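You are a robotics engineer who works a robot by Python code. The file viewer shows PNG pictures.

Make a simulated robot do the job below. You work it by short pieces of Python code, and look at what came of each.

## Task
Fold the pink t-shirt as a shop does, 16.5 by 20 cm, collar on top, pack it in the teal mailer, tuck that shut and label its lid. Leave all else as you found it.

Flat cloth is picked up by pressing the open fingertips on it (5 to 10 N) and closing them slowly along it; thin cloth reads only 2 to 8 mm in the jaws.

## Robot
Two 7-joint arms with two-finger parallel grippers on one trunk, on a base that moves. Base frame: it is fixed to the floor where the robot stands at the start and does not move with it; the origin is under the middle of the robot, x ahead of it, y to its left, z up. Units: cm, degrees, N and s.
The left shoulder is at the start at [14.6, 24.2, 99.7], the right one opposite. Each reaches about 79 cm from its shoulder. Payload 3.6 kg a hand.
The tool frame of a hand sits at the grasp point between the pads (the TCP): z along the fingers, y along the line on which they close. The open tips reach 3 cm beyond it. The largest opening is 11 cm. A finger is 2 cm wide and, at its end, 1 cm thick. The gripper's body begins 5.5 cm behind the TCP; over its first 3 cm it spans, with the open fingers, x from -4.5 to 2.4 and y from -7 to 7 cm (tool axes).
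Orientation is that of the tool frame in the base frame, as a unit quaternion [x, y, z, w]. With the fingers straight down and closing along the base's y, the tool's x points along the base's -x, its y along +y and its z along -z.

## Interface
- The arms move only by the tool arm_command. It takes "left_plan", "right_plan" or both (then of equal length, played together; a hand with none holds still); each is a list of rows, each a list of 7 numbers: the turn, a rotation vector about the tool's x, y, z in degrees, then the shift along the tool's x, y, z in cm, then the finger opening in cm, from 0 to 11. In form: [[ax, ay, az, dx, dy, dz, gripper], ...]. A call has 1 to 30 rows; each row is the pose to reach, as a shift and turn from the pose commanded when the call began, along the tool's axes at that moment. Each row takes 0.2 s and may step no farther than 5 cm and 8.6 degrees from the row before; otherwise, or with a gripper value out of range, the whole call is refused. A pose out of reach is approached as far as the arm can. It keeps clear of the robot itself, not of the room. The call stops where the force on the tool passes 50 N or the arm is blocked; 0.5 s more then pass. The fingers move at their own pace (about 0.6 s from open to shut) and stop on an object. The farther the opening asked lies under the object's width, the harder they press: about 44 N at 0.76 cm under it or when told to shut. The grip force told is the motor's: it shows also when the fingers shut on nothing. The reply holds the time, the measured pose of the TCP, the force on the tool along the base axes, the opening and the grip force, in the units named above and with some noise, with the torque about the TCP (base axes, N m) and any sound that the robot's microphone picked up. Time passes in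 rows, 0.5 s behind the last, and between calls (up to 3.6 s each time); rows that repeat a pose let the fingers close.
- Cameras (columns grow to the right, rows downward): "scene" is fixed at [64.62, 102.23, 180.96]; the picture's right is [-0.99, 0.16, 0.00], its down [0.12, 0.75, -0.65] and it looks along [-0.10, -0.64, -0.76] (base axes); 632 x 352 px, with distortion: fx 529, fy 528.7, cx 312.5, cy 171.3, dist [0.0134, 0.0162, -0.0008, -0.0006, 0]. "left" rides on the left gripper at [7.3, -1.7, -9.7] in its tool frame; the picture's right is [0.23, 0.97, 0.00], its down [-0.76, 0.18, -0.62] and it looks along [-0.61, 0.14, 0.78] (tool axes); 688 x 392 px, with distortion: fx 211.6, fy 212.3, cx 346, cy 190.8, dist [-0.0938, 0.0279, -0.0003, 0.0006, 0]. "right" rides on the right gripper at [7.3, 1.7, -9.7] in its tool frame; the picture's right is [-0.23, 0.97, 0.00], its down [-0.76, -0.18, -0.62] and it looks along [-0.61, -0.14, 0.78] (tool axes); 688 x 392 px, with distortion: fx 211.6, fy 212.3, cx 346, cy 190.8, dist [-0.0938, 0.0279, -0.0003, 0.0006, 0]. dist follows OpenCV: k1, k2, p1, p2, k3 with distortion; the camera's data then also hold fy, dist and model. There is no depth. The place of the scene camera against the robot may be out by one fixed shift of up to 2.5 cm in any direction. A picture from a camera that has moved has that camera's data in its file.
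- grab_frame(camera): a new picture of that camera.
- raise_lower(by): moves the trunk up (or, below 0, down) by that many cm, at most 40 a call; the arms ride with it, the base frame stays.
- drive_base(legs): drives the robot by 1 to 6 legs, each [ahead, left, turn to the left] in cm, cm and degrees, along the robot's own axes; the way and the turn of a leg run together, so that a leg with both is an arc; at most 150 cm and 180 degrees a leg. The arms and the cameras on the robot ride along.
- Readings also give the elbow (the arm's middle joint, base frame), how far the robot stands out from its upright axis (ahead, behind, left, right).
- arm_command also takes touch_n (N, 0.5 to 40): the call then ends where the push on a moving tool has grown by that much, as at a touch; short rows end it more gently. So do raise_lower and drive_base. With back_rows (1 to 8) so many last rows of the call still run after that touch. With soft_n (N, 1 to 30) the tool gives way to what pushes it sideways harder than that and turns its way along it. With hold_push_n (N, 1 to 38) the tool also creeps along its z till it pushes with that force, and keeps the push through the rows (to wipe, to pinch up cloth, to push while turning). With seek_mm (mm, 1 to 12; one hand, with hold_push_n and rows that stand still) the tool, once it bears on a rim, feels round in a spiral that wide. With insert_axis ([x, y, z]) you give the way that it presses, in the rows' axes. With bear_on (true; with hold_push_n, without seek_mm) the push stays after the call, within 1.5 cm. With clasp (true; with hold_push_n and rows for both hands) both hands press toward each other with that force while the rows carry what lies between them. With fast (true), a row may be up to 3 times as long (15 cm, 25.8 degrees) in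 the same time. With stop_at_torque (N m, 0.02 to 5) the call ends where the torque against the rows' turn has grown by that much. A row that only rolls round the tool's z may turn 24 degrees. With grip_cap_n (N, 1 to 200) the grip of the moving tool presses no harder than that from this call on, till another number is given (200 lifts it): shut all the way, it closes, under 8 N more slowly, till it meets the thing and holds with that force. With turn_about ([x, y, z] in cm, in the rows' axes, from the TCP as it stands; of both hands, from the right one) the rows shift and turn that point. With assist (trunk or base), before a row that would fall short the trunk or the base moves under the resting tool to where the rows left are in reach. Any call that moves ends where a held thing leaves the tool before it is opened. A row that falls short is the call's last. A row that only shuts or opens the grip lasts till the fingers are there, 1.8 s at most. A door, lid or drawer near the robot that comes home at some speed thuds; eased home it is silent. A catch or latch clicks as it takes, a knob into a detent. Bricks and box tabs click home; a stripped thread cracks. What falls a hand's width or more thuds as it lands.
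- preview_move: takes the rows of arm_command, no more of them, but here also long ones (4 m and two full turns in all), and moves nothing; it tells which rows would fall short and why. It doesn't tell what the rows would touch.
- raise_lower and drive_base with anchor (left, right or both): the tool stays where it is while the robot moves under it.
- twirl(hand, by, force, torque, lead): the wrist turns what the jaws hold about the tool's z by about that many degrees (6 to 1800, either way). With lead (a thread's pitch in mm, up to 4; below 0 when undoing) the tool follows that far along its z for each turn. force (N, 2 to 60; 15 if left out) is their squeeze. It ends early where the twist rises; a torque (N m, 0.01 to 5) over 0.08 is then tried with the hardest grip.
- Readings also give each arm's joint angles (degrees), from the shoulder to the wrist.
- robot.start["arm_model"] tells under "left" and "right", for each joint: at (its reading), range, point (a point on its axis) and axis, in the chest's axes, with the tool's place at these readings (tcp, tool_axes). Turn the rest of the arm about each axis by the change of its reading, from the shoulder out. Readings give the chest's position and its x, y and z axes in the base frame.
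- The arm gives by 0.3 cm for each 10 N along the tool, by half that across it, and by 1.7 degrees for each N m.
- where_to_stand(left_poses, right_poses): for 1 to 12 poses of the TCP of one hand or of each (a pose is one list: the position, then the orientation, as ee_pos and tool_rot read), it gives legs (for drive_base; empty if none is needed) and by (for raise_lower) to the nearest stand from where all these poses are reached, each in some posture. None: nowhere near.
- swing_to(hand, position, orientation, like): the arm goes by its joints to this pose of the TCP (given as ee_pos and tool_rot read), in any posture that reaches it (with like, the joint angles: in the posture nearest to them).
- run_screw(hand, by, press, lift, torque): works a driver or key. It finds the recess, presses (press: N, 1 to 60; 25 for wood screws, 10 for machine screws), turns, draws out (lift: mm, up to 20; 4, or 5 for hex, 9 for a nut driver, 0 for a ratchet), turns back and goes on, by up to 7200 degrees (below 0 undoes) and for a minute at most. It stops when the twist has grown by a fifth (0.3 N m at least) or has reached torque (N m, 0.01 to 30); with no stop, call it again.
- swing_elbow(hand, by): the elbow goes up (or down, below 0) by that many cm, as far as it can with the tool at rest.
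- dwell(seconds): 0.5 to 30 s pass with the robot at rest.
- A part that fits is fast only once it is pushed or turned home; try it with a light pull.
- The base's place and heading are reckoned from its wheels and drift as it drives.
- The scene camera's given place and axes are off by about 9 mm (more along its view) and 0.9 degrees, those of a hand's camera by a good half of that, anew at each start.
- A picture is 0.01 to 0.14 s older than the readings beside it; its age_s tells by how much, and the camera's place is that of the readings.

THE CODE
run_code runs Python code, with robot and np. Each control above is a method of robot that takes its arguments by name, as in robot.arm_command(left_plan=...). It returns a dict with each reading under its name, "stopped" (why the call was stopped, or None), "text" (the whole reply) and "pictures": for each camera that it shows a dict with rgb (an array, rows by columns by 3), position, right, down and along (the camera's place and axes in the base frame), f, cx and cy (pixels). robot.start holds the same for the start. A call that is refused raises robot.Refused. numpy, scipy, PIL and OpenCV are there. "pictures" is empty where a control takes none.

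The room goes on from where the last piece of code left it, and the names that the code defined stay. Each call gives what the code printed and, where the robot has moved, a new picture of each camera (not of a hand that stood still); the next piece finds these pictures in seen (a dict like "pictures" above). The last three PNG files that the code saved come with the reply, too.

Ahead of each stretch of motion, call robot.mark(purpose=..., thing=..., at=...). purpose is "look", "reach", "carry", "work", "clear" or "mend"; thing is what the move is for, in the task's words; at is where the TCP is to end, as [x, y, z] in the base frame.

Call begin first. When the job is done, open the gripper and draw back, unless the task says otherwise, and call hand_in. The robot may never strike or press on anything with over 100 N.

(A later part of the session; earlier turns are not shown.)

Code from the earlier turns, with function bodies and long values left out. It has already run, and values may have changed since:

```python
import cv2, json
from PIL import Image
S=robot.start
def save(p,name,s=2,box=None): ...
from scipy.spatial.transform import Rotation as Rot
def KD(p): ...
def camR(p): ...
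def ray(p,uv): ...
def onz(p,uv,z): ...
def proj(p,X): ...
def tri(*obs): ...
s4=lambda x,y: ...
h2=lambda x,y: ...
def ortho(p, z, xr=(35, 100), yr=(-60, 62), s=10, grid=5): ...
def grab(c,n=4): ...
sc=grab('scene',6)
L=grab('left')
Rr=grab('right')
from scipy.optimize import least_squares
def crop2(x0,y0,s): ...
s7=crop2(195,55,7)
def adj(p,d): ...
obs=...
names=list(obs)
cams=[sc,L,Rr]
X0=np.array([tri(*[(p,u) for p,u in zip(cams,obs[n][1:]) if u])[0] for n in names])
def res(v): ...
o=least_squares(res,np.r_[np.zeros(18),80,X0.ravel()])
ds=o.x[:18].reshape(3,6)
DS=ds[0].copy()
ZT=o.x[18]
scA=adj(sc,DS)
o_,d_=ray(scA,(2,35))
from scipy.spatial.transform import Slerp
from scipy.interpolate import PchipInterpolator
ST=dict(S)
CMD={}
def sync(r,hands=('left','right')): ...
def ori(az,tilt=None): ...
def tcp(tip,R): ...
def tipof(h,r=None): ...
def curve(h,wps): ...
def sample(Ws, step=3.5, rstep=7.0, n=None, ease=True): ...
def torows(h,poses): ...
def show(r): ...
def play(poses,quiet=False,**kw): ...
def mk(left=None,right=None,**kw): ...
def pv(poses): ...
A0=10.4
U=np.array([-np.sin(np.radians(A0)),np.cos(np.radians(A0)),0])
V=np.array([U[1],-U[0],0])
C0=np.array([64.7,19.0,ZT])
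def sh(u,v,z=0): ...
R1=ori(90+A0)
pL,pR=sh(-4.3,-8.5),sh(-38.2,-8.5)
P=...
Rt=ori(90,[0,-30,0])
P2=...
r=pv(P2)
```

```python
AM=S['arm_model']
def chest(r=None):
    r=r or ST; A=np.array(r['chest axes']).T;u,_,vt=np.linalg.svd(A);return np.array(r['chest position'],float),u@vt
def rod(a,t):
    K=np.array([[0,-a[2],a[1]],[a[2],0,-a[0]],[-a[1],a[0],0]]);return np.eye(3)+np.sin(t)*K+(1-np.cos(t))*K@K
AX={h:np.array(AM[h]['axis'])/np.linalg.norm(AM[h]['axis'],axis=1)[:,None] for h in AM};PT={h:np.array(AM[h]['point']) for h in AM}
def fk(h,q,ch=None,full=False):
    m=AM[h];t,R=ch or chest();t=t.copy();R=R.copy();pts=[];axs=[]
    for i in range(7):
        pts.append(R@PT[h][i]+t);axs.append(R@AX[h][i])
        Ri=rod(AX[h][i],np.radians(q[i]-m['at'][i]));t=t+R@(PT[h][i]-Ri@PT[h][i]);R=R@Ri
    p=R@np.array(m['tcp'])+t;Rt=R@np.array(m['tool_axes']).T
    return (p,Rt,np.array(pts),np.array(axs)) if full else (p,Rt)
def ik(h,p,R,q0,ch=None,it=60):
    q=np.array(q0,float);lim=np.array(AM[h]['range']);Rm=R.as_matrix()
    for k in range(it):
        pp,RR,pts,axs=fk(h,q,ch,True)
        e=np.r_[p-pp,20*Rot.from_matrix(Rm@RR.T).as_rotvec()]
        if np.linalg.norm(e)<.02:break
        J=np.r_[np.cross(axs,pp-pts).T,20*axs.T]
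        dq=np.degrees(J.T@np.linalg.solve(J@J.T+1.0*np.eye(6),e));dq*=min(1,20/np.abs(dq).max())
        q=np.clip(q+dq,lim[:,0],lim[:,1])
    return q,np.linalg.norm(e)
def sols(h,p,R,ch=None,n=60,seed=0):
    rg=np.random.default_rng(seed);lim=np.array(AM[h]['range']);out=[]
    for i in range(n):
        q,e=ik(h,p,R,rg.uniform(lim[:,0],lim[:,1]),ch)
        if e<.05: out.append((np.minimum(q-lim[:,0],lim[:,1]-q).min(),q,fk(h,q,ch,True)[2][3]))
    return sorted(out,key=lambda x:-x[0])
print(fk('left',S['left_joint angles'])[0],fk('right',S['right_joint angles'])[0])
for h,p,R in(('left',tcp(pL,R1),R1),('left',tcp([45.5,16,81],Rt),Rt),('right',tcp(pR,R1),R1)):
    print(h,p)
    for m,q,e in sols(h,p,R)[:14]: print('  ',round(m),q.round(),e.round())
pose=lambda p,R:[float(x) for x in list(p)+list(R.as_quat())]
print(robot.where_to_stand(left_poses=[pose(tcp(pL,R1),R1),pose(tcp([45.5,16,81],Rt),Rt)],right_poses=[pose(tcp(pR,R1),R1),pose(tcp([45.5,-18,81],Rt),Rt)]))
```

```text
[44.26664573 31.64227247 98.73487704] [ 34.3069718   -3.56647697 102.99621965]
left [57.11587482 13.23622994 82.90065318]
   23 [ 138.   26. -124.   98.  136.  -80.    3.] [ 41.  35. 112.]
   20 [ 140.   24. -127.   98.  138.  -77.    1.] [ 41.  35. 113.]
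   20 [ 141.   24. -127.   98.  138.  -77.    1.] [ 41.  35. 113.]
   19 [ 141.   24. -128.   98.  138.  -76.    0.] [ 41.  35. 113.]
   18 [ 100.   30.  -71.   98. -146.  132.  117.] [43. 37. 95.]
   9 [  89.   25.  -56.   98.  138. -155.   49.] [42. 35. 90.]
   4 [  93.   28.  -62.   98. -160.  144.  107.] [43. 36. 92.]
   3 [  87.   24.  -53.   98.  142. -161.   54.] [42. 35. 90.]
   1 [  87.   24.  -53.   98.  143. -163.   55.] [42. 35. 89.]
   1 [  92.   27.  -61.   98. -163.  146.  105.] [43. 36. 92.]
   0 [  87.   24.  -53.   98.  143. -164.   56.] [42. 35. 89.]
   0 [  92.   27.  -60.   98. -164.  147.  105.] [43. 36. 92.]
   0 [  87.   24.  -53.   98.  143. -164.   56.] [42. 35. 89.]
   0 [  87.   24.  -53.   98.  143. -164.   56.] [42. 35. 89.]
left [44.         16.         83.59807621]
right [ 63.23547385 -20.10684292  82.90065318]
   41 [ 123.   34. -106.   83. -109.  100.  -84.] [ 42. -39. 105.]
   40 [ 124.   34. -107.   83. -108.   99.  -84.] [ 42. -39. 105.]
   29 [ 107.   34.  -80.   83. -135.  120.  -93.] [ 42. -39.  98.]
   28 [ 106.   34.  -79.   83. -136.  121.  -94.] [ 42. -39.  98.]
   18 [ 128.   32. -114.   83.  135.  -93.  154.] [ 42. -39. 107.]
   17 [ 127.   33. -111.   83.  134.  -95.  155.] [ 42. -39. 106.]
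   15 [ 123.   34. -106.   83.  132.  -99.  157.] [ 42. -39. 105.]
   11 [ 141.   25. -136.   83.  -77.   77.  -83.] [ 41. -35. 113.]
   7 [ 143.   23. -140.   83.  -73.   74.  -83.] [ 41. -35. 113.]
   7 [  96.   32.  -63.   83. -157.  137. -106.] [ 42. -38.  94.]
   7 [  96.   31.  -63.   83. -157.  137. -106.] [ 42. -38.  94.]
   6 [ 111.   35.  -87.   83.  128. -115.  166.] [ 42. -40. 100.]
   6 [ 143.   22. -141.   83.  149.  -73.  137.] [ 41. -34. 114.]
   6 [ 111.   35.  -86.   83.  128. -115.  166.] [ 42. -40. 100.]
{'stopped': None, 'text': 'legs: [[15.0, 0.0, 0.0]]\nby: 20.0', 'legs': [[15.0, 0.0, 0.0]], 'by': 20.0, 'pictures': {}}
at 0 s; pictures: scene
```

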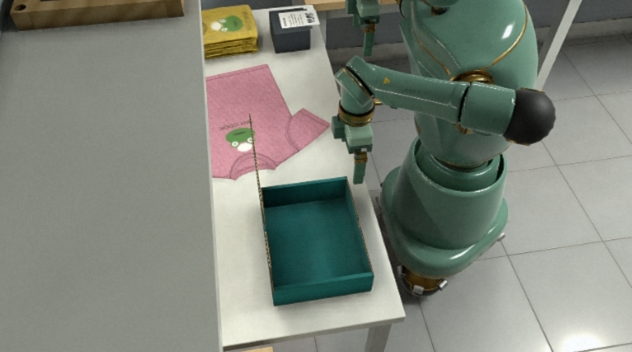

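```python
Rt=ori(90,[0,-25,0]);Rf=ori(90,[0,20,0])
keysL=[(tcp(pL,R1),R1),(tcp([62,15,98],R1),ori(90)),(tcp([46,16,81],Rt),Rt),(tcp([63,16,81],Rf),Rf),(tcp([47,16,97],R1),ori(90))]
def best(h,p,R,ch,n=30):
    s=sols(h,p,R,ch,n);out={}
    for m,q,e in s:
        key=(q[1]>90,q[5]>0)
        if key not in out: out[key]=(round(m),q.round().astype(int).tolist(),e.round().astype(int).tolist())
    return out
for nm,ch in(('now',chest()),('x15 z110',(np.array([15,0,110.]),np.eye(3))),('x12 z120',(np.array([12,0,120.]),np.eye(3))),('x15 z128',(np.array([15,0,128.]),np.eye(3)))):
    print('==',nm)
    for p,R in keysL:
        print(p.round())
        for k,v in best('left',p,R,ch).items(): print('    ',v)
```

```text
== now
[57. 13. 83.]
     (19, [141, 24, -128, 98, 138, -76, 0], [41, 35, 113])
     (1, [92, 27, -61, 98, -163, 146, 105], [43, 36, 92])
[ 62.  15. 101.]
     (10, [124, 22, -73, 71, -150, 154, 76], [44, 33, 108])
     (0, [122, 22, -69, 71, 164, -162, 34], [44, 33, 107])
[45. 16. 84.]
[64. 16. 84.]
     (14, [107, 16, -77, 52, -149, 150, 67], [45, 30, 99])
     (0, [122, 15, -112, 52, 164, -122, -14], [45, 30, 105])
[ 47.  16. 100.]
     (8, [-41, 139, 93, 112, -106, 126, 120], [37, 42, 112])
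     (0, [-10, 147, 54, 112, 164, -94, -4], [30, 39, 123])
     (0, [170, 33, -126, 112, -73, 95, 120], [30, 39, 122])
== x15 z110
[57. 13. 83.]
     (0, [58, 29, -63, 102, -164, 132, 115], [42, 37, 96])
     (0, [44, 20, -43, 102, 123, -164, 48], [39, 33, 90])
[ 62.  15. 101.]
     (7, [85, 27, -64, 89, -157, 150, 87], [46, 36, 109])
     (3, [81, 26, -58, 89, 152, -161, 40], [46, 35, 107])
[45. 16. 84.]
[64. 16. 84.]
     (27, [77, 20, -82, 60, 137, -128, -3], [47, 32, 104])
     (9, [71, 18, -68, 60, -155, 141, 76], [46, 31, 101])
[ 47.  16. 100.]
     (9, [-55, 138, 69, 126, 141, -94, 15], [38, 43, 124])
     (8, [-50, 139, 63, 126, -91, 89, 139], [37, 42, 125])
     (2, [79, 39, -59, 126, 162, -153, 61], [43, 42, 107])
     (0, [155, 21, -147, 126, -57, 58, 129], [32, 34, 136])
== x12 z120
[57. 13. 83.]
     (41, [44, 20, -53, 85, 88, -123, 10], [36, 33, 99])
     (9, [25, -14, -4, 85, 110, 146, 48], [29, 17, 94])
[ 62.  15. 101.]
     (4, [73, 25, -63, 83, -160, 136, 90], [42, 35, 113])
     (0, [123, 11, -147, 83, 156, -65, -35], [41, 29, 135])
[45. 16. 84.]
     (14, [-10, -1, -17, 130, 30, -119, -37], [11, 23, 89])
     (14, [-8, 5, -20, 130, 132, 120, 68], [12, 26, 89])
[64. 16. 84.]
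     (19, [64, -1, -40, 21, 85, -125, -31], [43, 22, 108])
     (11, [63, -12, 23, 21, 109, 128, 48], [42, 19, 108])
[ 47.  16. 100.]
     (3, [-62, 144, 55, 122, -100, 76, 145], [38, 41, 131])
     (0, [55, 35, -51, 122, 148, -164, 58], [37, 40, 106])
     (0, [60, 38, -58, 122, -164, 148, 105], [38, 41, 108])
     (0, [-57, 147, 48, 122, 123, -68, 4], [38, 39, 134])
== x15 z128
[57. 13. 83.]
     (40, [31, 17, -47, 82, 71, -114, -1], [34, 31, 103])
     (10, [17, -13, -4, 82, 125, 124, 63], [28, 17, 100])
[ 62.  15. 101.]
     (1, [60, 27, -61, 90, -163, 129, 96], [43, 36, 115])
     (0, [115, 13, -147, 90, 140, -53, -28], [46, 30, 139])
[45. 16. 84.]
     (23, [-7, 25, -38, 121, 28, -98, -15], [16, 36, 99])
     (20, [-14, 15, -27, 121, 144, 97, 92], [12, 31, 98])
[64. 16. 84.]
     (13, [62, -1, -73, 15, -142, 104, 72], [45, 21, 114])
     (12, [60, -2, -54, 14, 86, -107, -42], [45, 21, 114])
[ 47.  16. 100.]
     (18, [45, 39, -58, 126, 116, -141, 37], [36, 42, 111])
     (0, [50, 41, -64, 126, -164, 133, 116], [37, 43, 113])
at 0 s; pictures: none, as the robot has not moved
```

```python
def iko(h,p,R,q0,ch=None,it=80,gain=1.):
    q=np.array(q0,float);lim=np.array(AM[h]['range']);Rm=R.as_matrix()
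    for k in range(it):
        pp,RR,pts,axs=fk(h,q,ch,True)
        e=np.r_[p-pp,20*Rot.from_matrix(Rm@RR.T).as_rotvec()]
        J=np.r_[np.cross(axs,pp-pts).T,20*axs.T]
        dq=np.degrees(J.T@np.linalg.solve(J@J.T+.5*np.eye(6),e))
        if k<it-8:
            nv=np.linalg.svd(J)[2][-1];g=np.exp(-(q-lim[:,0])/15)-np.exp(-(lim[:,1]-q)/15)
            dq+=nv*np.clip(gain*20*(nv@g),-3,3)
        dq*=min(1,20/np.abs(dq).max());q=np.clip(q+dq,lim[:,0],lim[:,1])
    return q,np.linalg.norm(e),np.minimum(q-lim[:,0],lim[:,1]-q).min()
def track(h,keys,q0,ch,sub=4):
    q,e,m=iko(h,*keys[0],q0,ch,120);print('   ',keys[0][0].round(),q.round(),round(e,1),round(m),fk(h,q,ch,True)[2][3].round())
    for a,b in zip(keys[:-1],keys[1:]):
        sl=Slerp([0,1],Rot.concatenate([a[1],b[1]]))
        for t in np.arange(1,sub+1)/sub: q,e,m=iko(h,a[0]+(b[0]-a[0])*t,sl(t),q,ch,25)
        print('   ',b[0].round(),q.round(),round(e,1),round(m),fk(h,q,ch,True)[2][3].round())
keysR=[(tcp(pR,R1),R1),(tcp([62,-18,98],R1),ori(90)),(tcp([46,-18,81],Rt),Rt),(tcp([63,-18,81],Rf),Rf),(tcp([47,-18,97],R1),ori(90))]
for nm,ch in(('x15 z112',(np.array([15,0,112.]),np.eye(3))),('x15 z120',(np.array([15,0,120.]),np.eye(3))),('x15 z128',(np.array([15,0,128.]),np.eye(3)))):
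    print('==',nm)
    track('left',keysL,[60,30,-70,90,110,-110,0],ch)
    print('  right');track('right',keysR,[60,30,-70,90,-110,110,-90],ch)
```

```text
== x15 z112
    [57. 13. 83.] [  72.   33.  -85.  101.  108. -106.   22.] 0.0 43 [ 43.  39. 104.]
    [ 62.  15. 101.] [  99.   31.  -89.   90.  138. -119.    9.] 0.0 26 [ 45.  38. 117.]
    [45. 16. 84.] [  69.   46.  -98.  144.   75. -113.   46.] 0.2 0 [ 39.  45. 103.]
    [64. 16. 84.] [  77.   19.  -85.   59.  135. -123.   -8.] 0.0 29 [ 47.  32. 105.]
    [ 47.  16. 100.] [ 106.   45.  -93.  127.  139. -109.   27.] 0.0 17 [ 40.  44. 119.]
  right
    [ 63. -20.  83.] [  85.   36. -101.   87. -120.   90.  -75.] 0.0 44 [ 44. -40. 109.]
    [ 62. -18. 101.] [ 106.   35.  -99.   91. -112.  110.  -71.] 0.0 48 [ 43. -40. 119.]
    [ 45. -18.  84.] [ 101.   40. -133.  144. -164.   87.    2.] 1.2 0 [ 42. -43. 115.]
    [ 64. -18.  84.] [  86.   21. -105.   60. -108.  110.  -89.] 0.0 42 [ 47. -33. 109.]
    [ 47. -18. 100.] [ 106.   49.  -93.  128. -112.  110.  -46.] 0.0 16 [ 39. -46. 118.]
== x15 z120
    [57. 13. 83.] [  59.   30.  -81.   93.   95. -102.   15.] 0.0 51 [ 42.  37. 106.]
    [ 62.  15. 101.] [  86.   32.  -84.   92.  125. -115.    7.] 0.0 39 [ 45.  38. 118.]
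    [45. 16. 84.] [  49.   46.  -93.  135.   55. -106.   35.] 0.0 9 [ 35.  45. 104.]
    [64. 16. 84.] [  67.   14.  -80.   48.  121. -117.  -18.] 0.0 37 [ 46.  29. 108.]
    [ 47.  16. 100.] [  88.   45.  -90.  129.  123. -109.   29.] 0.0 15 [ 41.  44. 119.]
  right
    [ 63. -20.  83.] [  76.   33. -102.   79. -122.   81.  -74.] 0.0 42 [ 44. -39. 113.]
    [ 62. -18. 101.] [  97.   36. -100.   93. -116.  101.  -65.] 0.0 47 [ 44. -40. 123.]
    [ 45. -18.  84.] [  96.   28. -147.  136. -164.   78.   21.] 5.8 0 [ 45. -37. 121.]
    [ 64. -18.  84.] [  77.   17. -104.   49. -109.  103.  -91.] 0.0 40 [ 47. -30. 112.]
    [ 47. -18. 100.] [  95.   49.  -98.  130. -122.  102.  -41.] 0.0 14 [ 40. -46. 122.]
== x15 z128
    [57. 13. 83.] [ 49.  25. -77.  82.  83. -95.   5.] 0.0 48 [ 39.  35. 109.]
    [ 62.  15. 101.] [  73.   31.  -79.   90.  111. -111.    3.] 0.0 53 [ 44.  38. 120.]
    [45. 16. 84.] [ 34.  44. -88. 121.  39. -94.  24.] 0.0 23 [ 31.  44. 108.]
    [64. 16. 84.] [  62.   -2.  -74.   12.  104. -104.  -44.] 0.0 10 [ 45.  20. 114.]
    [ 47.  16. 100.] [  69.   45.  -86.  126.  108. -110.   26.] 0.0 18 [ 40.  44. 120.]
  right
    [ 63. -20.  83.] [  67.   27. -102.   67. -122.   73.  -76.] 0.0 42 [ 43. -36. 116.]
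    [ 62. -18. 101.] [  88.   35. -101.   91. -120.   93.  -61.] 0.0 44 [ 44. -40. 126.]
    [ 45. -18.  84.] [  86.   19. -147.  123. -164.   73.   31.] 6.4 0 [ 47. -33. 124.]
    [ 64. -18.  84.] [  66.    4. -103.   22. -109.   98. -103.] 0.0 20 [ 45. -24. 115.]
    [ 47. -18. 100.] [  86.   48. -104.  127. -131.   93.  -37.] 0.0 17 [ 40. -45. 126.]
at 0 s; pictures: none, as the robot has not moved
```

```python
robot.mark(purpose='reach',thing='pink t-shirt',at=[57.1,13.2,88.9])
r=robot.raise_lower(by=18);ST.update(r);sync(r);show(r);print(r['chest position'],r['chest axes'],r['stands out'])
```

```text
t 2.8 stopped None
left tcp [44.37, 31.64, 116.52] tip [ 44.35  31.63 113.52] F [0.5, 0.0, -0.1] open 11.0 0.0 j [-9.9, 142.4, 21.1, 104.0, 163.7, -88.9, 51.8] elb [18.1, 42.42, 141.29]
right tcp [34.46, -3.54, 120.89] tip [ 34.42  -3.53 117.89] F [-0.1, 0.0, 0.0] open 11.0 0.1 j [132.9, 20.0, -85.0, 106.9, -93.0, 117.5, -129.2] elb [32.29, -32.1, 135.4]
[5.52, 0.03, 118.36] [[0.9885, 0.0, -0.1512], [0.0, 1.0, -0.0002], [0.1512, 0.0002, 0.9885]] [50.0, 27.0, 50.0, 38.0]
at 3 s; pictures: scene, right, left
```

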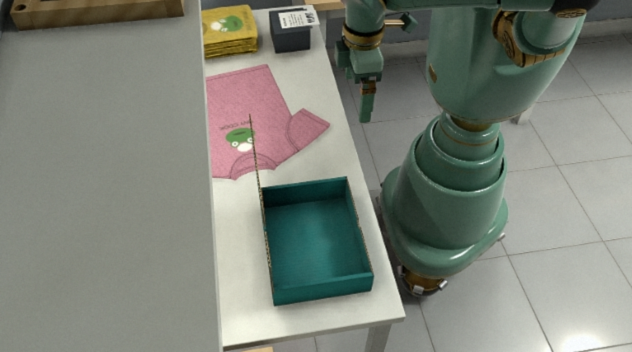

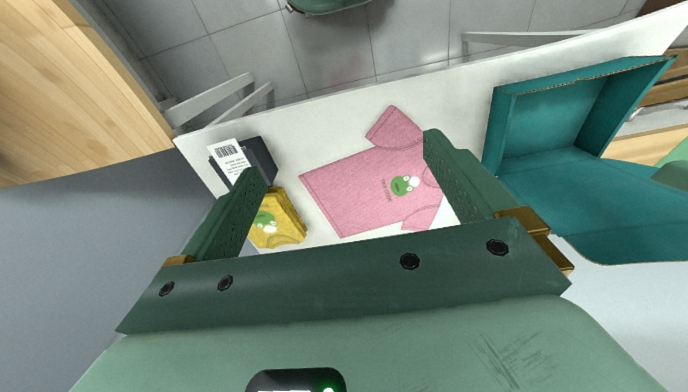

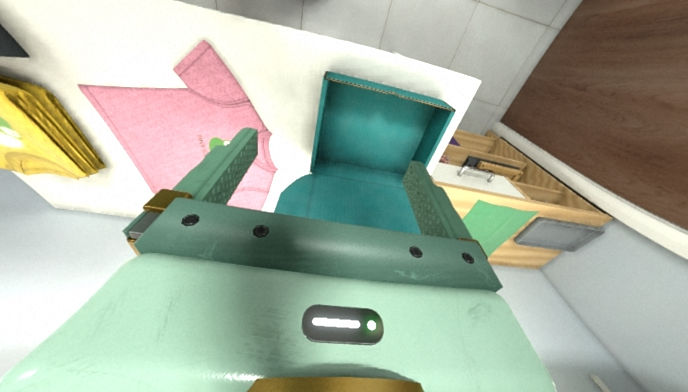

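```python
L1=grab('left');R1p=grab('right');sc1=grab('scene')
def plane(p,O,ex,ey,ar,br,s=12,grid=5):
    # picture: right = ex (a), up = ey (b)
    a=np.arange(ar[0],ar[1],1/s);b=np.arange(br[1],br[0],-1/s);B,A=np.meshgrid(b,a,indexing='ij')
    Pw=np.array(O)+A.reshape(-1,1)*np.array(ex)+B.reshape(-1,1)*np.array(ey)
    Xc=(Pw-p['position'])@camR(p);K,D=KD(p)
    x=Xc[:,0]/Xc[:,2];y=Xc[:,1]/Xc[:,2];r2=x*x+y*y;k=1+D[0]*r2+D[1]*r2**2
    u=K[0,0]*(x*k+2*D[2]*x*y+D[3]*(r2+2*x*x))+K[0,2];v=K[1,1]*(y*k+D[2]*(r2+2*y*y)+2*D[3]*x*y)+K[1,2]
    u[(Xc[:,2]<=0)|(r2>6)]=-10
    im=cv2.remap(np.ascontiguousarray(p['rgb']),u.reshape(A.shape).astype(np.float32),v.reshape(A.shape).astype(np.float32),cv2.INTER_CUBIC)
    ov=im.copy()
    for g in np.arange(np.ceil(ar[0]/grid)*grid,ar[1],grid):
        c=int(round((g-ar[0])*s));cv2.line(ov,(c,0),(c,im.shape[0]),(255,255,0),1);cv2.putText(im,'%g'%g,(c+2,12),0,.45,(255,0,0),1)
    for g in np.arange(np.ceil(br[0]/grid)*grid,br[1],grid):
        c=int(round((br[1]-g)*s));cv2.line(ov,(0,c),(im.shape[1],c),(255,255,0),1);cv2.putText(im,'%g'%g,(2,c-2),0,.45,(255,0,0),1)
    return cv2.addWeighted(im,.8,ov,.2,0)
gam=lambda im,g=.6:(255*(im/255.)**g).astype(np.uint8)
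Image.fromarray(gam(np.hstack([plane(p,[64,0,0],[0,-1,0],[0,0,1],(-65,-15),(78,120),14) for p in(L1,R1p)]))).save('a.png')
save(gam(R1p['rgb']),'b.png',4,(440,30,688,300))
save(sc1,'c.png',5,(320,0,460,140))
```

```text
at 3 s; pictures: a.png, b.png, c.png
```

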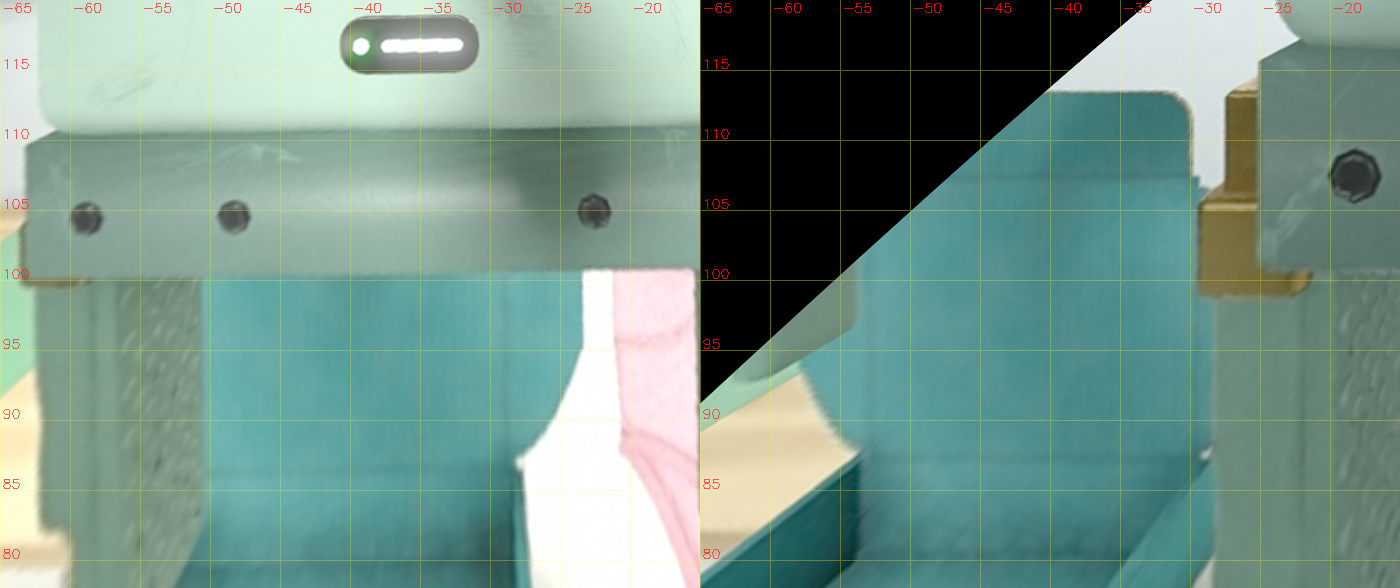

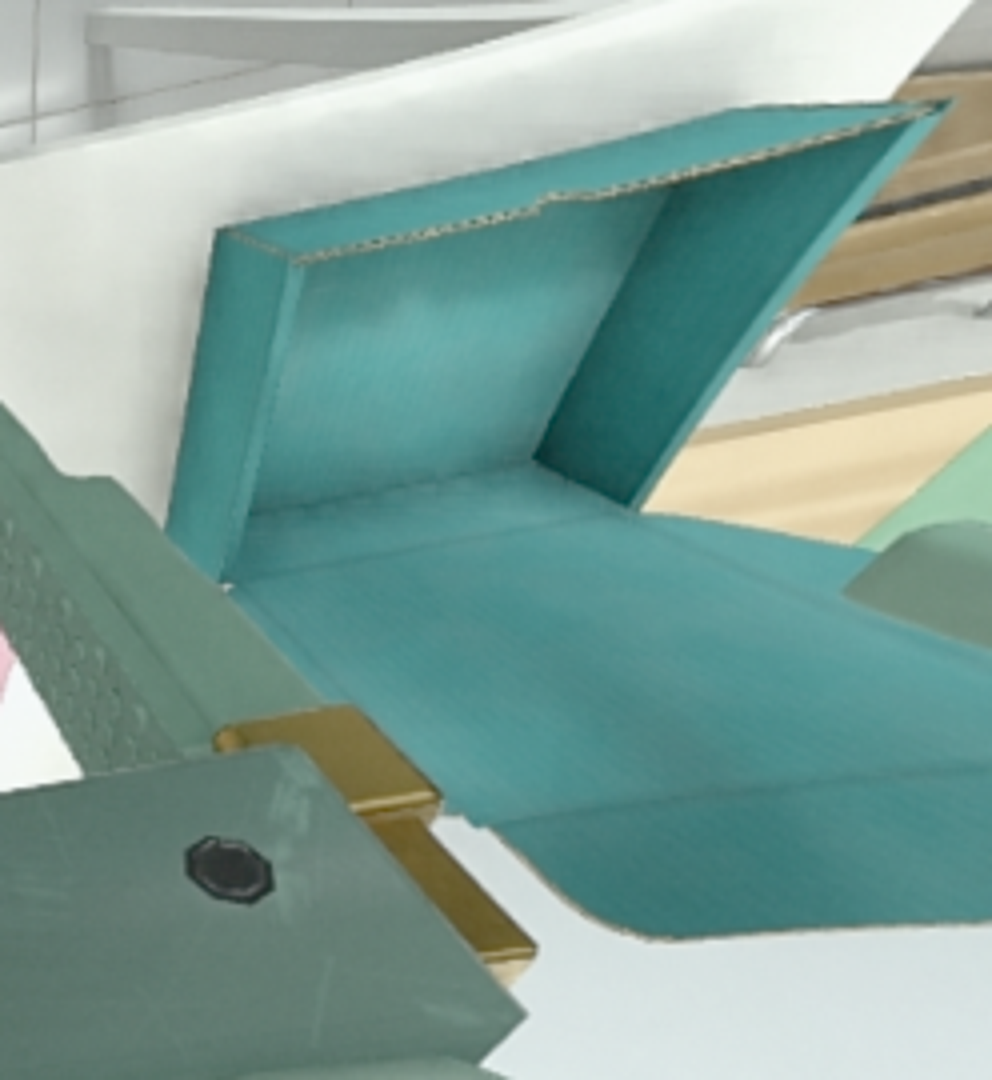

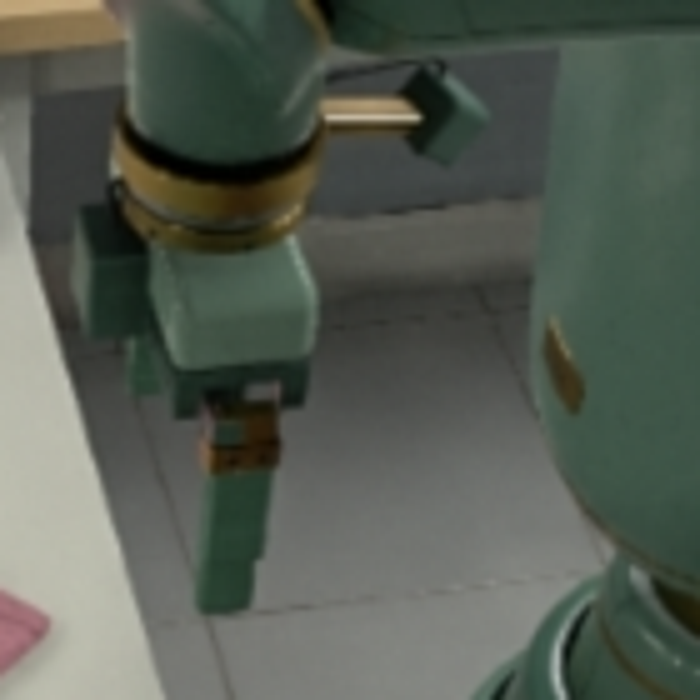

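```python
DX=10.
def simswing(h,q1,n=10):
    q0=np.array(ST[h+'_joint angles'])
    for t in np.linspace(0,1,n+1):
        p,R,pts,_=fk(h,q0+(q1-q0)*t,None,True);print(round(t,1),'tcp',p.round(),'z',R[:,2].round(2),'wrist',pts[5].round(),'elb',pts[3].round())
tgtL=tcp(pL+[-DX,0,9],R1)
qL,e,m=iko('left',tgtL,R1,[60,30,-80,90,100,-105,10]);print(tgtL,qL.round(),e,m)
simswing('left',qL)
print(proj(adj(sc1,DS),[ST['left_ee_pos'],L1['position'],ST['right_ee_pos'],R1p['position']]))
```

```text
[47.11587482 13.23622994 91.90065318] [  85.   34.  -86.  103.  113. -109.   25.] 1.946138378214839e-14 40.571853625005545
0.0 tcp [ 44.  32. 117.] z [-0.01 -0.   -1.  ] wrist [ 44.  32. 136.] elb [ 18.  42. 141.]
0.1 tcp [ 43.  40. 116.] z [ 0.05 -0.05 -1.  ] wrist [ 42.  41. 135.] elb [ 14.  47. 138.]
0.2 tcp [ 40.  45. 113.] z [ 0.07 -0.12 -0.99] wrist [ 39.  48. 132.] elb [ 10.  51. 134.]
0.3 tcp [ 39.  48. 108.] z [ 0.07 -0.2  -0.98] wrist [ 37.  52. 127.] elb [  9.  54. 128.]
0.4 tcp [ 38.  47. 103.] z [ 0.04 -0.29 -0.96] wrist [ 38.  53. 121.] elb [  9.  55. 123.]
0.5 tcp [39. 44. 98.] z [-0.   -0.36 -0.93] wrist [ 39.  51. 115.] elb [ 11.  55. 117.]
0.6 tcp [41. 39. 94.] z [-0.06 -0.39 -0.92] wrist [ 42.  46. 111.] elb [ 15.  54. 112.]
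0.7 tcp [43. 32. 91.] z [-0.12 -0.37 -0.92] wrist [ 45.  39. 109.] elb [ 19.  52. 110.]
0.8 tcp [45. 25. 91.] z [-0.14 -0.29 -0.95] wrist [ 48.  31. 109.] elb [ 25.  48. 108.]
0.9 tcp [46. 19. 91.] z [-0.11 -0.16 -0.98] wrist [ 48.  22. 110.] elb [ 30.  44. 109.]
1.0 tcp [47. 13. 92.] z [-0. -0. -1.] wrist [ 47.  13. 111.] elb [ 34.  39. 112.]
[[358.26691352  84.38212071]
 [402.13272657  29.01410661]
 [368.79885456 -41.47249308]
 [409.75085434 -86.79066019]]
at 3 s; pictures: none, as the robot has not moved
```

```python
tgtL=np.array([44.5,15.,101.])
qL,e,m=iko('left',tgtL,R1,qL);print(qL.round(),m);simswing('left',qL,5)
robot.mark(purpose='reach',thing='pink t-shirt',at=[57.1,13.2,88.9])
r=robot.swing_to(hand='left',position=tgtL.tolist(),orientation=R1.as_quat().tolist(),like=qL.tolist());ST.update(r);sync(r);show(r)
Lp=grab('left');Rp=grab('right');scp=grab('scene')
r=robot.drive_base(legs=[[10,0,0]]);ST.update(r);sync(r);show(r);print(r['robot x, y, heading'],r['chest position'])
```

```text
[ 102.   39.  -91.  112.  129. -110.   29.] 31.517832019749463
0.0 tcp [ 44.  32. 117.] z [-0.01 -0.   -1.  ] wrist [ 44.  32. 136.] elb [ 18.  42. 141.]
0.2 tcp [ 40.  44. 115.] z [ 0.09 -0.15 -0.99] wrist [ 38.  47. 133.] elb [  9.  51. 135.]
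0.4 tcp [ 38.  45. 106.] z [ 0.08 -0.36 -0.93] wrist [ 36.  52. 124.] elb [  8.  55. 124.]
0.6 tcp [ 41.  36. 100.] z [-0.03 -0.47 -0.88] wrist [ 41.  45. 117.] elb [ 14.  55. 115.]
0.8 tcp [43. 24. 99.] z [-0.13 -0.35 -0.93] wrist [ 46.  30. 117.] elb [ 25.  50. 113.]
1.0 tcp [ 44.  15. 101.] z [-0. -0. -1.] wrist [ 45.  15. 120.] elb [ 33.  42. 120.]
t 6.9 stopped None
left tcp [44.46, 14.99, 100.97] tip [44.45 14.99 97.97] F [0.1, 0.2, -0.1] open 11.0 0.1 j [102.8, 39.3, -91.6, 112.4, 128.7, -109.1, 28.4] elb [33.3, 41.69, 119.98]
right tcp [34.36, -3.51, 120.97] tip [ 34.33  -3.5  117.97] F [0.1, 0.0, 0.1] open 11.0 0.0 j [132.6, 20.0, -84.6, 106.9, -93.4, 117.8, -129.2] elb [32.29, -32.1, 135.4]
t 9.0 stopped None
left tcp [54.61, 14.9, 101.03] tip [54.6  14.9  98.03] F [0.4, -0.1, -0.1] open 11.0 0.1 j [102.8, 39.4, -91.6, 112.4, 128.7, -109.1, 28.3] elb [43.51, 41.6, 120.0]
right tcp [44.44, -3.63, 121.02] tip [ 44.41  -3.62 118.02] F [-0.1, 0.1, 0.2] open 11.0 0.0 j [132.6, 20.0, -84.6, 106.9, -93.4, 117.8, -129.2] elb [42.39, -32.19, 135.41]
[9.83, 0.16, -0.4] [15.53, -0.06, 118.44]
at 9 s; pictures: scene, right, left
```

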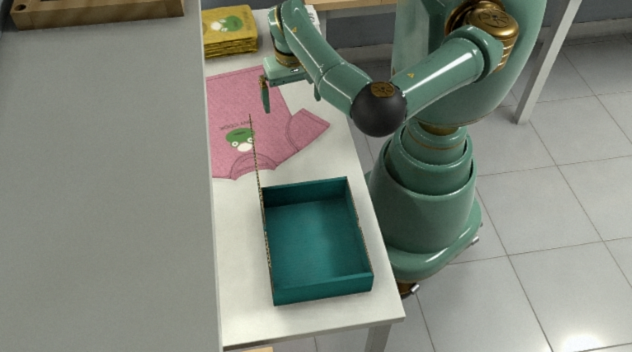

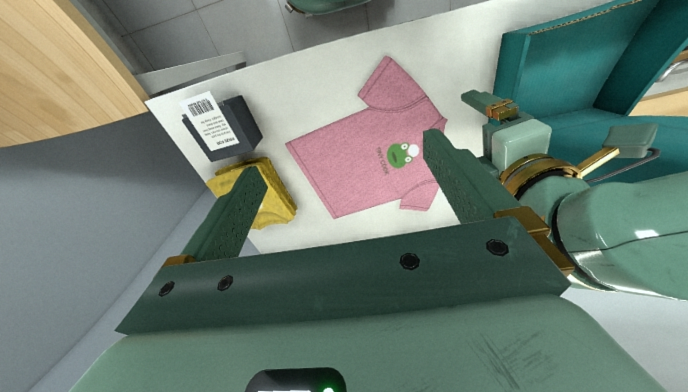

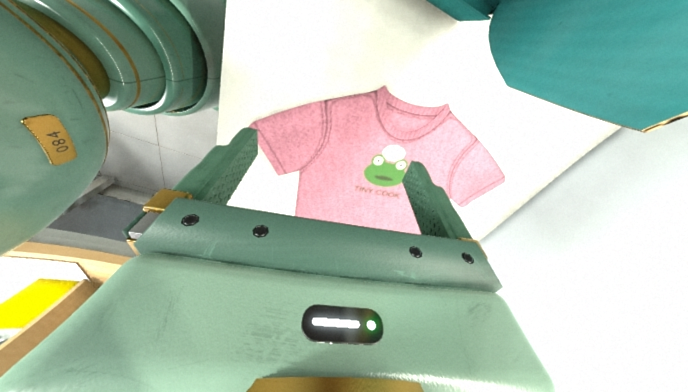

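```python
L2=grab('left');R2=grab('right');sc2=grab('scene')
Image.fromarray(np.hstack([ortho(p,ZT+.2,(38,95),(-28,26),13) for p in(L2,R2)])).save('a.png')
Image.fromarray(np.hstack([ortho(p,ZT+.2,(38,95),(-28,26),13) for p in(L1,R1p)])).save('b.png')
Image.fromarray(np.hstack([ortho(p,ZT+.2,(38,95),(-28,26),13) for p in(Lp,adj(sc2,DS))])).save('c.png')
```

```text
at 9 s; pictures: a.png, b.png, c.png
```

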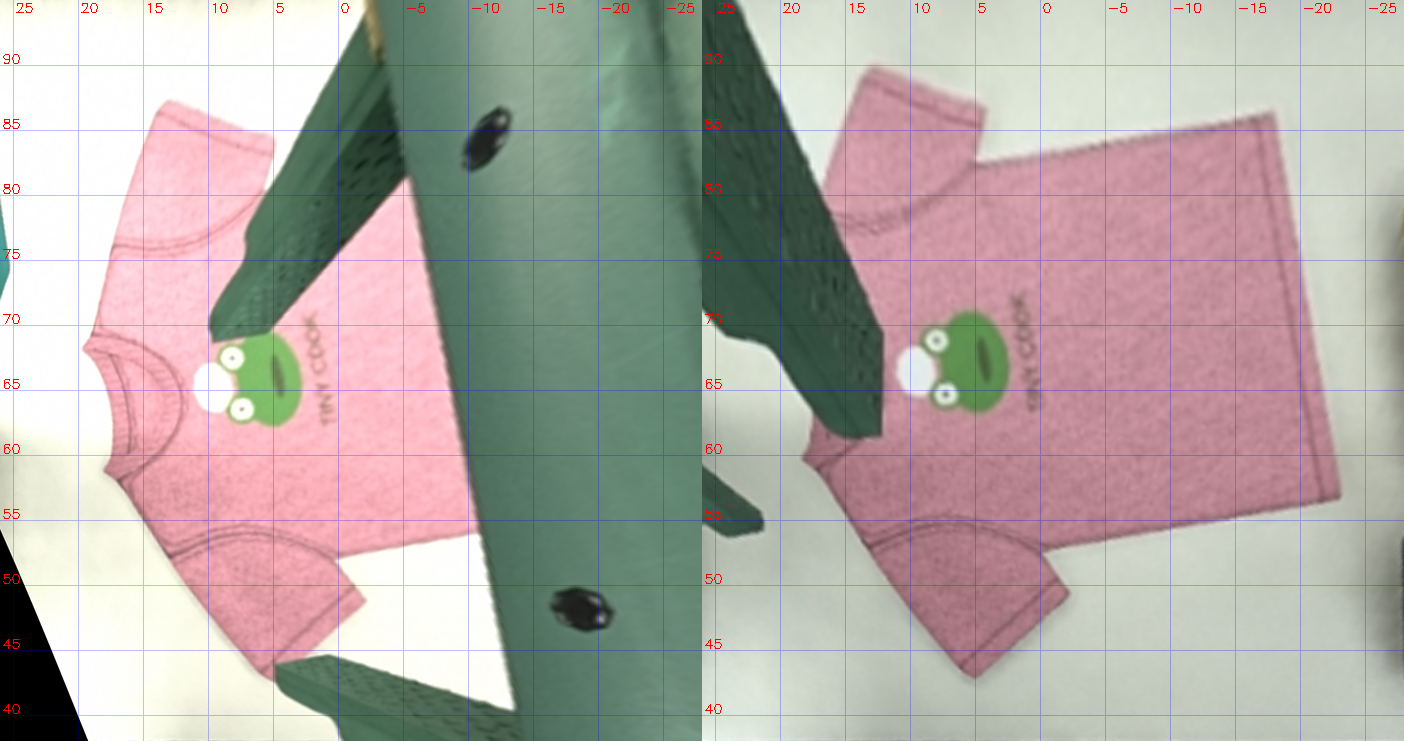

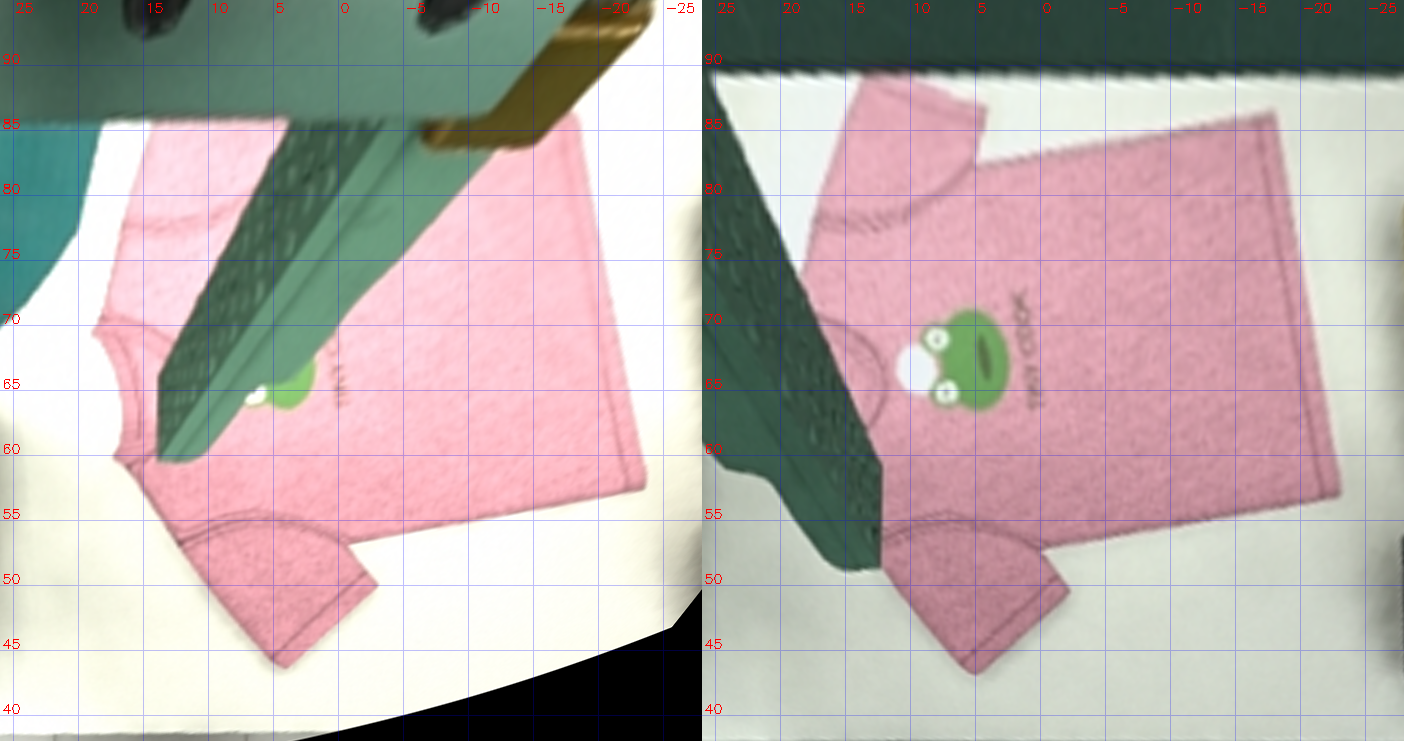

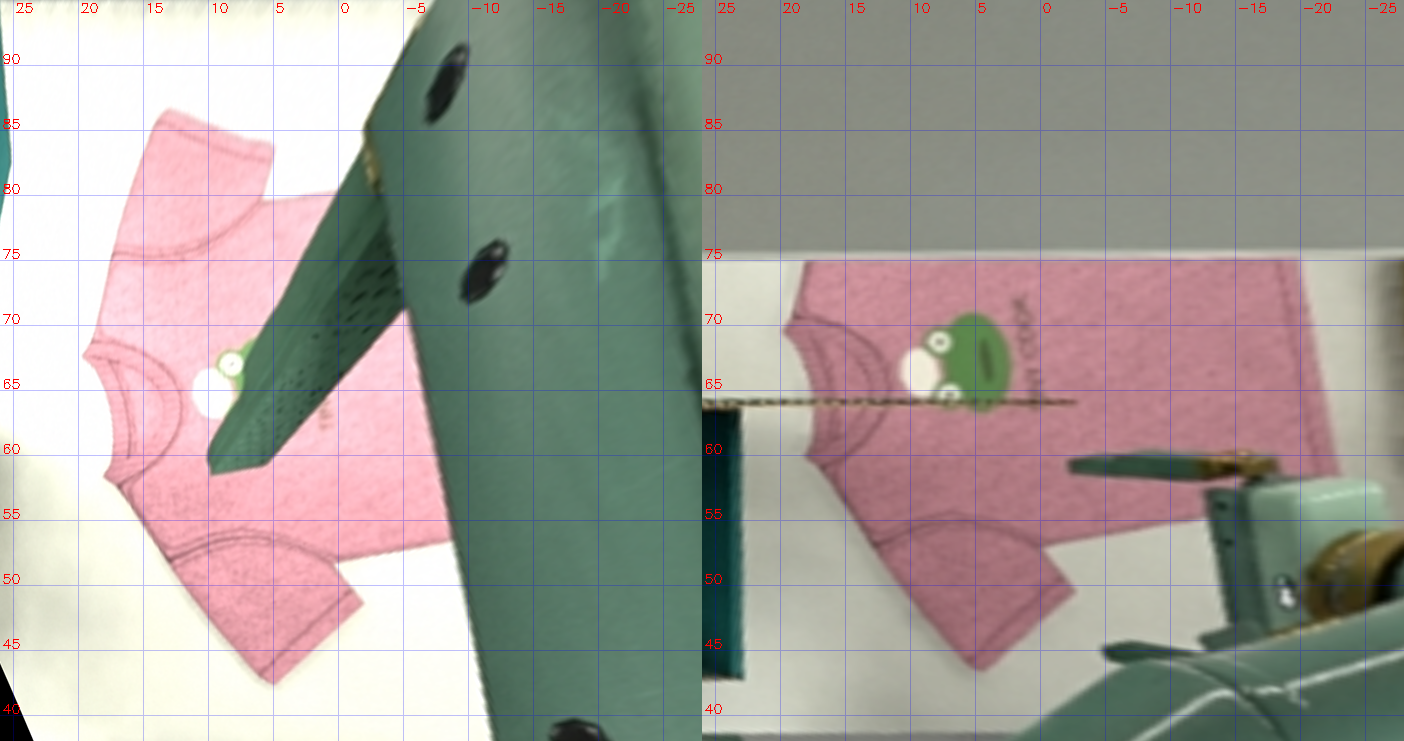

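```python
def o2px(p,c,r,off=0): return proj(p,[95-r/13,26-(c-off)/13,ZT+.2])[0]
views=[]
def addv(cam,p,d,off=None):
    views.append((cam,p,{k:(np.array(v,float) if off is None else o2px(p,*v,off)) for k,v in d.items()}))
addv('left',L2,dict(slL=(367,600),arm=(337,557),seam=(169,556),colN=(104,470),colF=(83,348),eyeN=(242,409),eyeF=(232,358),fT=(166,99),fL=(275,138)),0)
addv('right',R2,dict(slT=(976,679),slL=(1070,593),arm=(1042,551),hemN=(1342,498),hemF=(1275,111),armF=(976,164),fL=(987,106),fT=(874,64),eyeN=(946,394),eyeF=(936,340),colN=(802,458),seam=(868,547)),702)
addv('left',L1,dict(slT=(284,670),slL=(378,585),arm=(348,544),hemN=(647,489),hemF=(577,115),colN=(113,456),colF=(92,333),seam=(179,544)),0)
addv('right',R1p,dict(slT=(976,676),slL=(1070,591),arm=(1042,549),hemN=(1342,495),hemF=(1275,111),armF=(976,165),fL=(988,105),eyeN=(947,392),eyeF=(937,339)),702)
addv('left',Lp,dict(slT=(274,686),slL=(364,603),arm=(335,561),seam=(168,561),colN=(104,477),colF=(83,355),eyeF=(231,364),fT=(167,108),fL=(274,144),armF=(263,200)),0)
for i,(cam,p) in enumerate((('scene',sc),('left',L),('right',Rr))):
    d={n:obs[n][1+i] for n in obs if obs[n][1+i]}
    if cam=='scene': d.update(colN=s7(556,806),colF=s7(281,880),eyeF=s7(281,622))
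    addv(cam,p,d)
pn=sorted({k for v in views for k in v[2]})
def madj(p,m,dp=0):
    q=dict(p);R0=camR(p);R=R0@Rot.from_rotvec(np.radians(m[3:6])).as_matrix()
    q['position']=np.array(p['position'])+R0@m[:3]+dp;q['right'],q['down'],q['along']=R.T;return q
Xi=np.array([np.mean([onz(p,d[n],87 if n in('bNRt','bNLt') else 80) for c,p,d in views if n in d],0) for n in pn])
ci={'scene':0,'left':1,'right':2};nv=len(views)
def res(v):
    M=v[:18].reshape(3,6);zt=v[18];dp=v[19:19+3*nv].reshape(-1,3);X=v[19+3*nv:].reshape(-1,3);r=[]
    for (c,p,d),e in zip(views,dp):
        q=madj(p,M[ci[c]],e);ids=[pn.index(n) for n in d]
        r+=list(((proj(q,X[ids])-np.array(list(d.values())))/.5).ravel())
    for n,x in zip(pn,X):
        if n not in('bNRt','bNLt'): r.append((x[2]-zt-(0 if n[0] in 'bt' else .2))/.07)
    r+=list(M[0]/[1.5,1.5,1.5,.6,.6,.6])+list(M[1]/[.3,.3,.3,.5,.5,.5])+list(M[2]/[.3,.3,.3,.5,.5,.5])+list(dp.ravel()/.22)
    return np.array(r)
o=least_squares(res,np.r_[np.zeros(18),80,np.zeros(3*nv),Xi.ravel()])
MM=o.x[:18].reshape(3,6);print(MM.round(2),o.x[18],o.cost,len(o.fun));print(o.x[19:19+3*nv].reshape(-1,3).round(2))
PTS=dict(zip(pn,o.x[19+3*nv:].reshape(-1,3)))
for n in pn:print(n,PTS[n].round(2))
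def cal(c,p): return madj(p,MM[ci[c]])
def G(c,n=3): return cal(c,grab(c,n))
top=(PTS['colN']+PTS['colF'])/2;bot=(PTS['hemN']+PTS['hemF'])/2
print(top,bot,np.linalg.norm(top-bot),np.degrees(np.arctan2(-(top-bot)[0],(top-bot)[1])),np.linalg.norm(PTS['hemN']-PTS['hemF']),np.linalg.norm(PTS['arm']-PTS['armF']),np.linalg.norm(PTS['slT']-PTS['fT']))
```

```text
[[-0.04  0.88  0.59 -0.37  0.35  0.22]
 [ 0.43  0.22 -0.61 -0.26  0.42  0.81]
 [-0.07 -0.14  0.62  0.11  0.27 -0.  ]] 79.83988929806458 30.047883888380934 212
[[ 0.   -0.06  0.01]
 [ 0.11  0.02 -0.18]
 [-0.07  0.1   0.14]
 [ 0.03  0.01 -0.03]
 [ 0.09  0.    0.01]
 [ 0.    0.01 -0.02]
 [-0.16  0.02  0.17]
 [-0.01 -0.1  -0.1 ]]
arm [52.78 -0.   79.98]
armF [82.03  5.16 80.02]
bNLt [44.09 54.02 86.86]
bNRb [44.11 28.75 79.86]
bNRt [44.13 28.73 86.84]
colF [69.53 19.79 80.  ]
colN [59.77 18.2  80.02]
eyeF [68.64  8.   80.07]
eyeN [64.63  7.23 80.02]
fL [86.45  4.28 80.03]
fT [89.61 12.91 80.03]
hemF [ 85.83 -17.63  80.06]
hemN [ 56.76 -22.74  80.05]
seam [52.93 13.14 80.06]
slL [49.49 -2.22 80.09]
slT [43.08  5.02 80.08]
tLN [38.38 60.46 79.84]
tRN [ 38.3  -51.53  79.83]
[64.64895378 18.99484914 80.01423931] [ 71.29640727 -20.18891343  80.05081654] 39.74364382494857 9.628451839612396 29.519669372853606 29.709872245486913 47.196563830957494
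at 9 s; pictures: none, as the robot has not moved
```

```python
ZT=79.85
A0=9.8;U=np.array([-np.sin(np.radians(A0)),np.cos(np.radians(A0)),0]);V=np.array([U[1],-U[0],0]);C0=np.array([64.62,19.0,ZT])
R1=ori(90+A0);pL,pR=sh(-4.3,-8.5),sh(-37.9,-8.5);print(pL,pR)
P=mk(left=[(tcp(pL+[0,0,3],R1),R1,4.5)],right=[(tcp(pR+[0,0,3],R1),R1,4.5)],step=4)
r=pv(P)
if 'short' not in r['text']:
    robot.mark(purpose='reach',thing='pink t-shirt',at=tcp(pL,R1).round(1).tolist())
    r=play(P)
    La,Ra=G('left'),G('right')
    Image.fromarray(np.hstack([ortho(La,ZT+.2,(45,70),(2,24),28,1),ortho(Ra,ZT+.2,(50,75),(-31,-9),28,1)])).save('a.png')
```

```text
[56.97593371 13.31596529 79.85      ] [ 62.69497288 -19.7937401   79.85      ]
14 rows: every row is in reach
t 13.3 stopped None
left tcp [56.98, 13.26, 85.82] tip [56.98 13.26 82.82] F [0.0, 0.0, 0.2] open 4.41 0.0 j [82.6, 33.2, -93.5, 100.5, 103.5, -96.4, 18.2] elb [44.2, 38.7, 110.4]
right tcp [62.73, -19.82, 85.87] tip [ 62.73 -19.82  82.87] F [-0.1, 0.1, 0.1] open 4.39 0.1 j [90.7, 35.7, -102.6, 87.8, -121.2, 86.3, -71.4] elb [44.1, -40.19, 113.79]
at 13 s; pictures: scene, right, left, a.png
```

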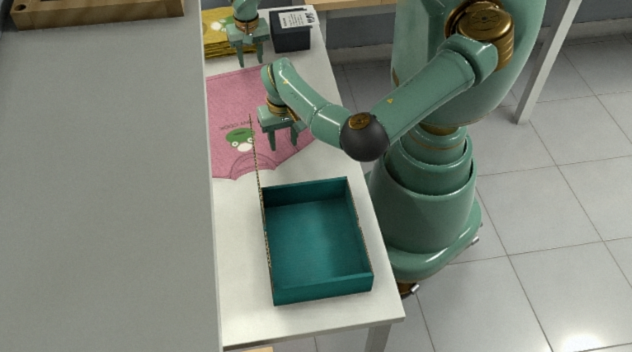

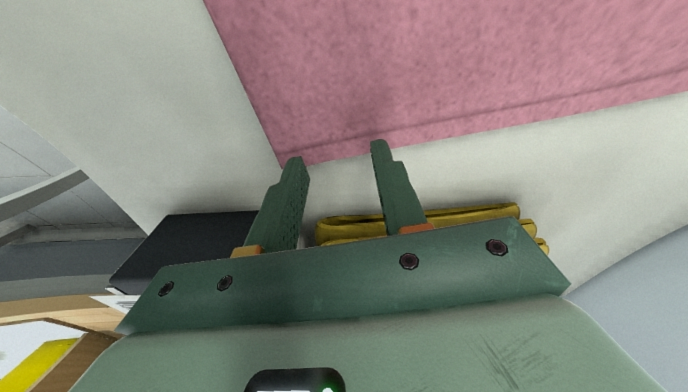

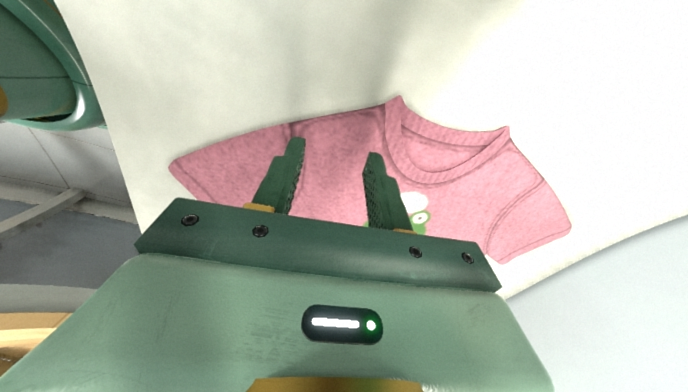

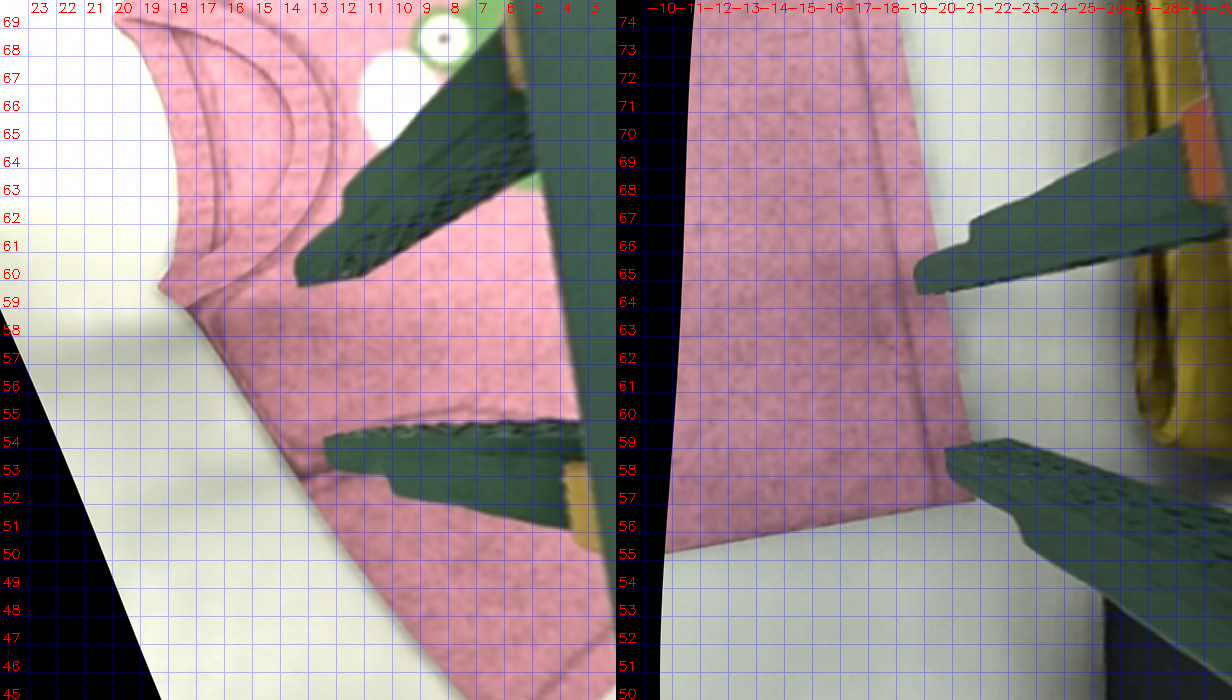

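```python
def tile(items,name,s):
    ims=[np.array(Image.fromarray(gam(p['rgb'],.7)).crop(b).resize(((b[2]-b[0])*s,(b[3]-b[1])*s),Image.BICUBIC)) for p,b in items]
    Image.fromarray(np.hstack(ims)).save(name)
La0,Ra0=grab('left',5),grab('right',5)
tile([(La0,(270,120,400,200))],'a.png',10)
tile([(Ra0,(270,120,400,200))],'b.png',10)
tile([(L2,(230,115,270,185)),(L2,(395,150,435,220)),(R2,(230,155,275,225)),(R2,(410,120,450,190))],'c.png',8)
def toolpt(h,q,r=None):
    r=r or ST;return np.array(r[h+'_ee_pos'])+Rot.from_quat(r[h+'_tool_rot']).apply(q)
for h,p in(('left',La0),('right',Ra0)):
    q=[[x,y,3] for y in(-2.2,2.2,-5.5,5.5) for x in(1,-1)]
    print(h,'nominal',proj(p,toolpt(h,q)).round(1).tolist());print('  cal',proj(cal(h,p),toolpt(h,q)).round(1).tolist())
```

```text
left nominal [[316.4, 141.3], [312.3, 166.9], [380.9, 154.8], [372.1, 178.4], [265.2, 131.1], [265.1, 158.0], [425.1, 164.5], [413.4, 186.5]]
  cal [[309.0, 139.6], [305.8, 164.4], [371.3, 151.8], [363.7, 174.7], [259.7, 130.5], [260.3, 156.4], [414.2, 160.6], [403.9, 182.1]]
right nominal [[312.0, 154.4], [320.8, 178.0], [376.6, 140.7], [380.6, 166.3], [267.8, 164.3], [279.4, 186.3], [427.8, 130.3], [427.9, 157.3]]
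  cal [[310.4, 155.3], [319.6, 179.9], [378.0, 141.0], [382.1, 167.8], [264.3, 165.6], [276.6, 188.4], [431.7, 130.3], [431.3, 158.4]]
at 13 s; pictures: a.png, b.png, c.png
```

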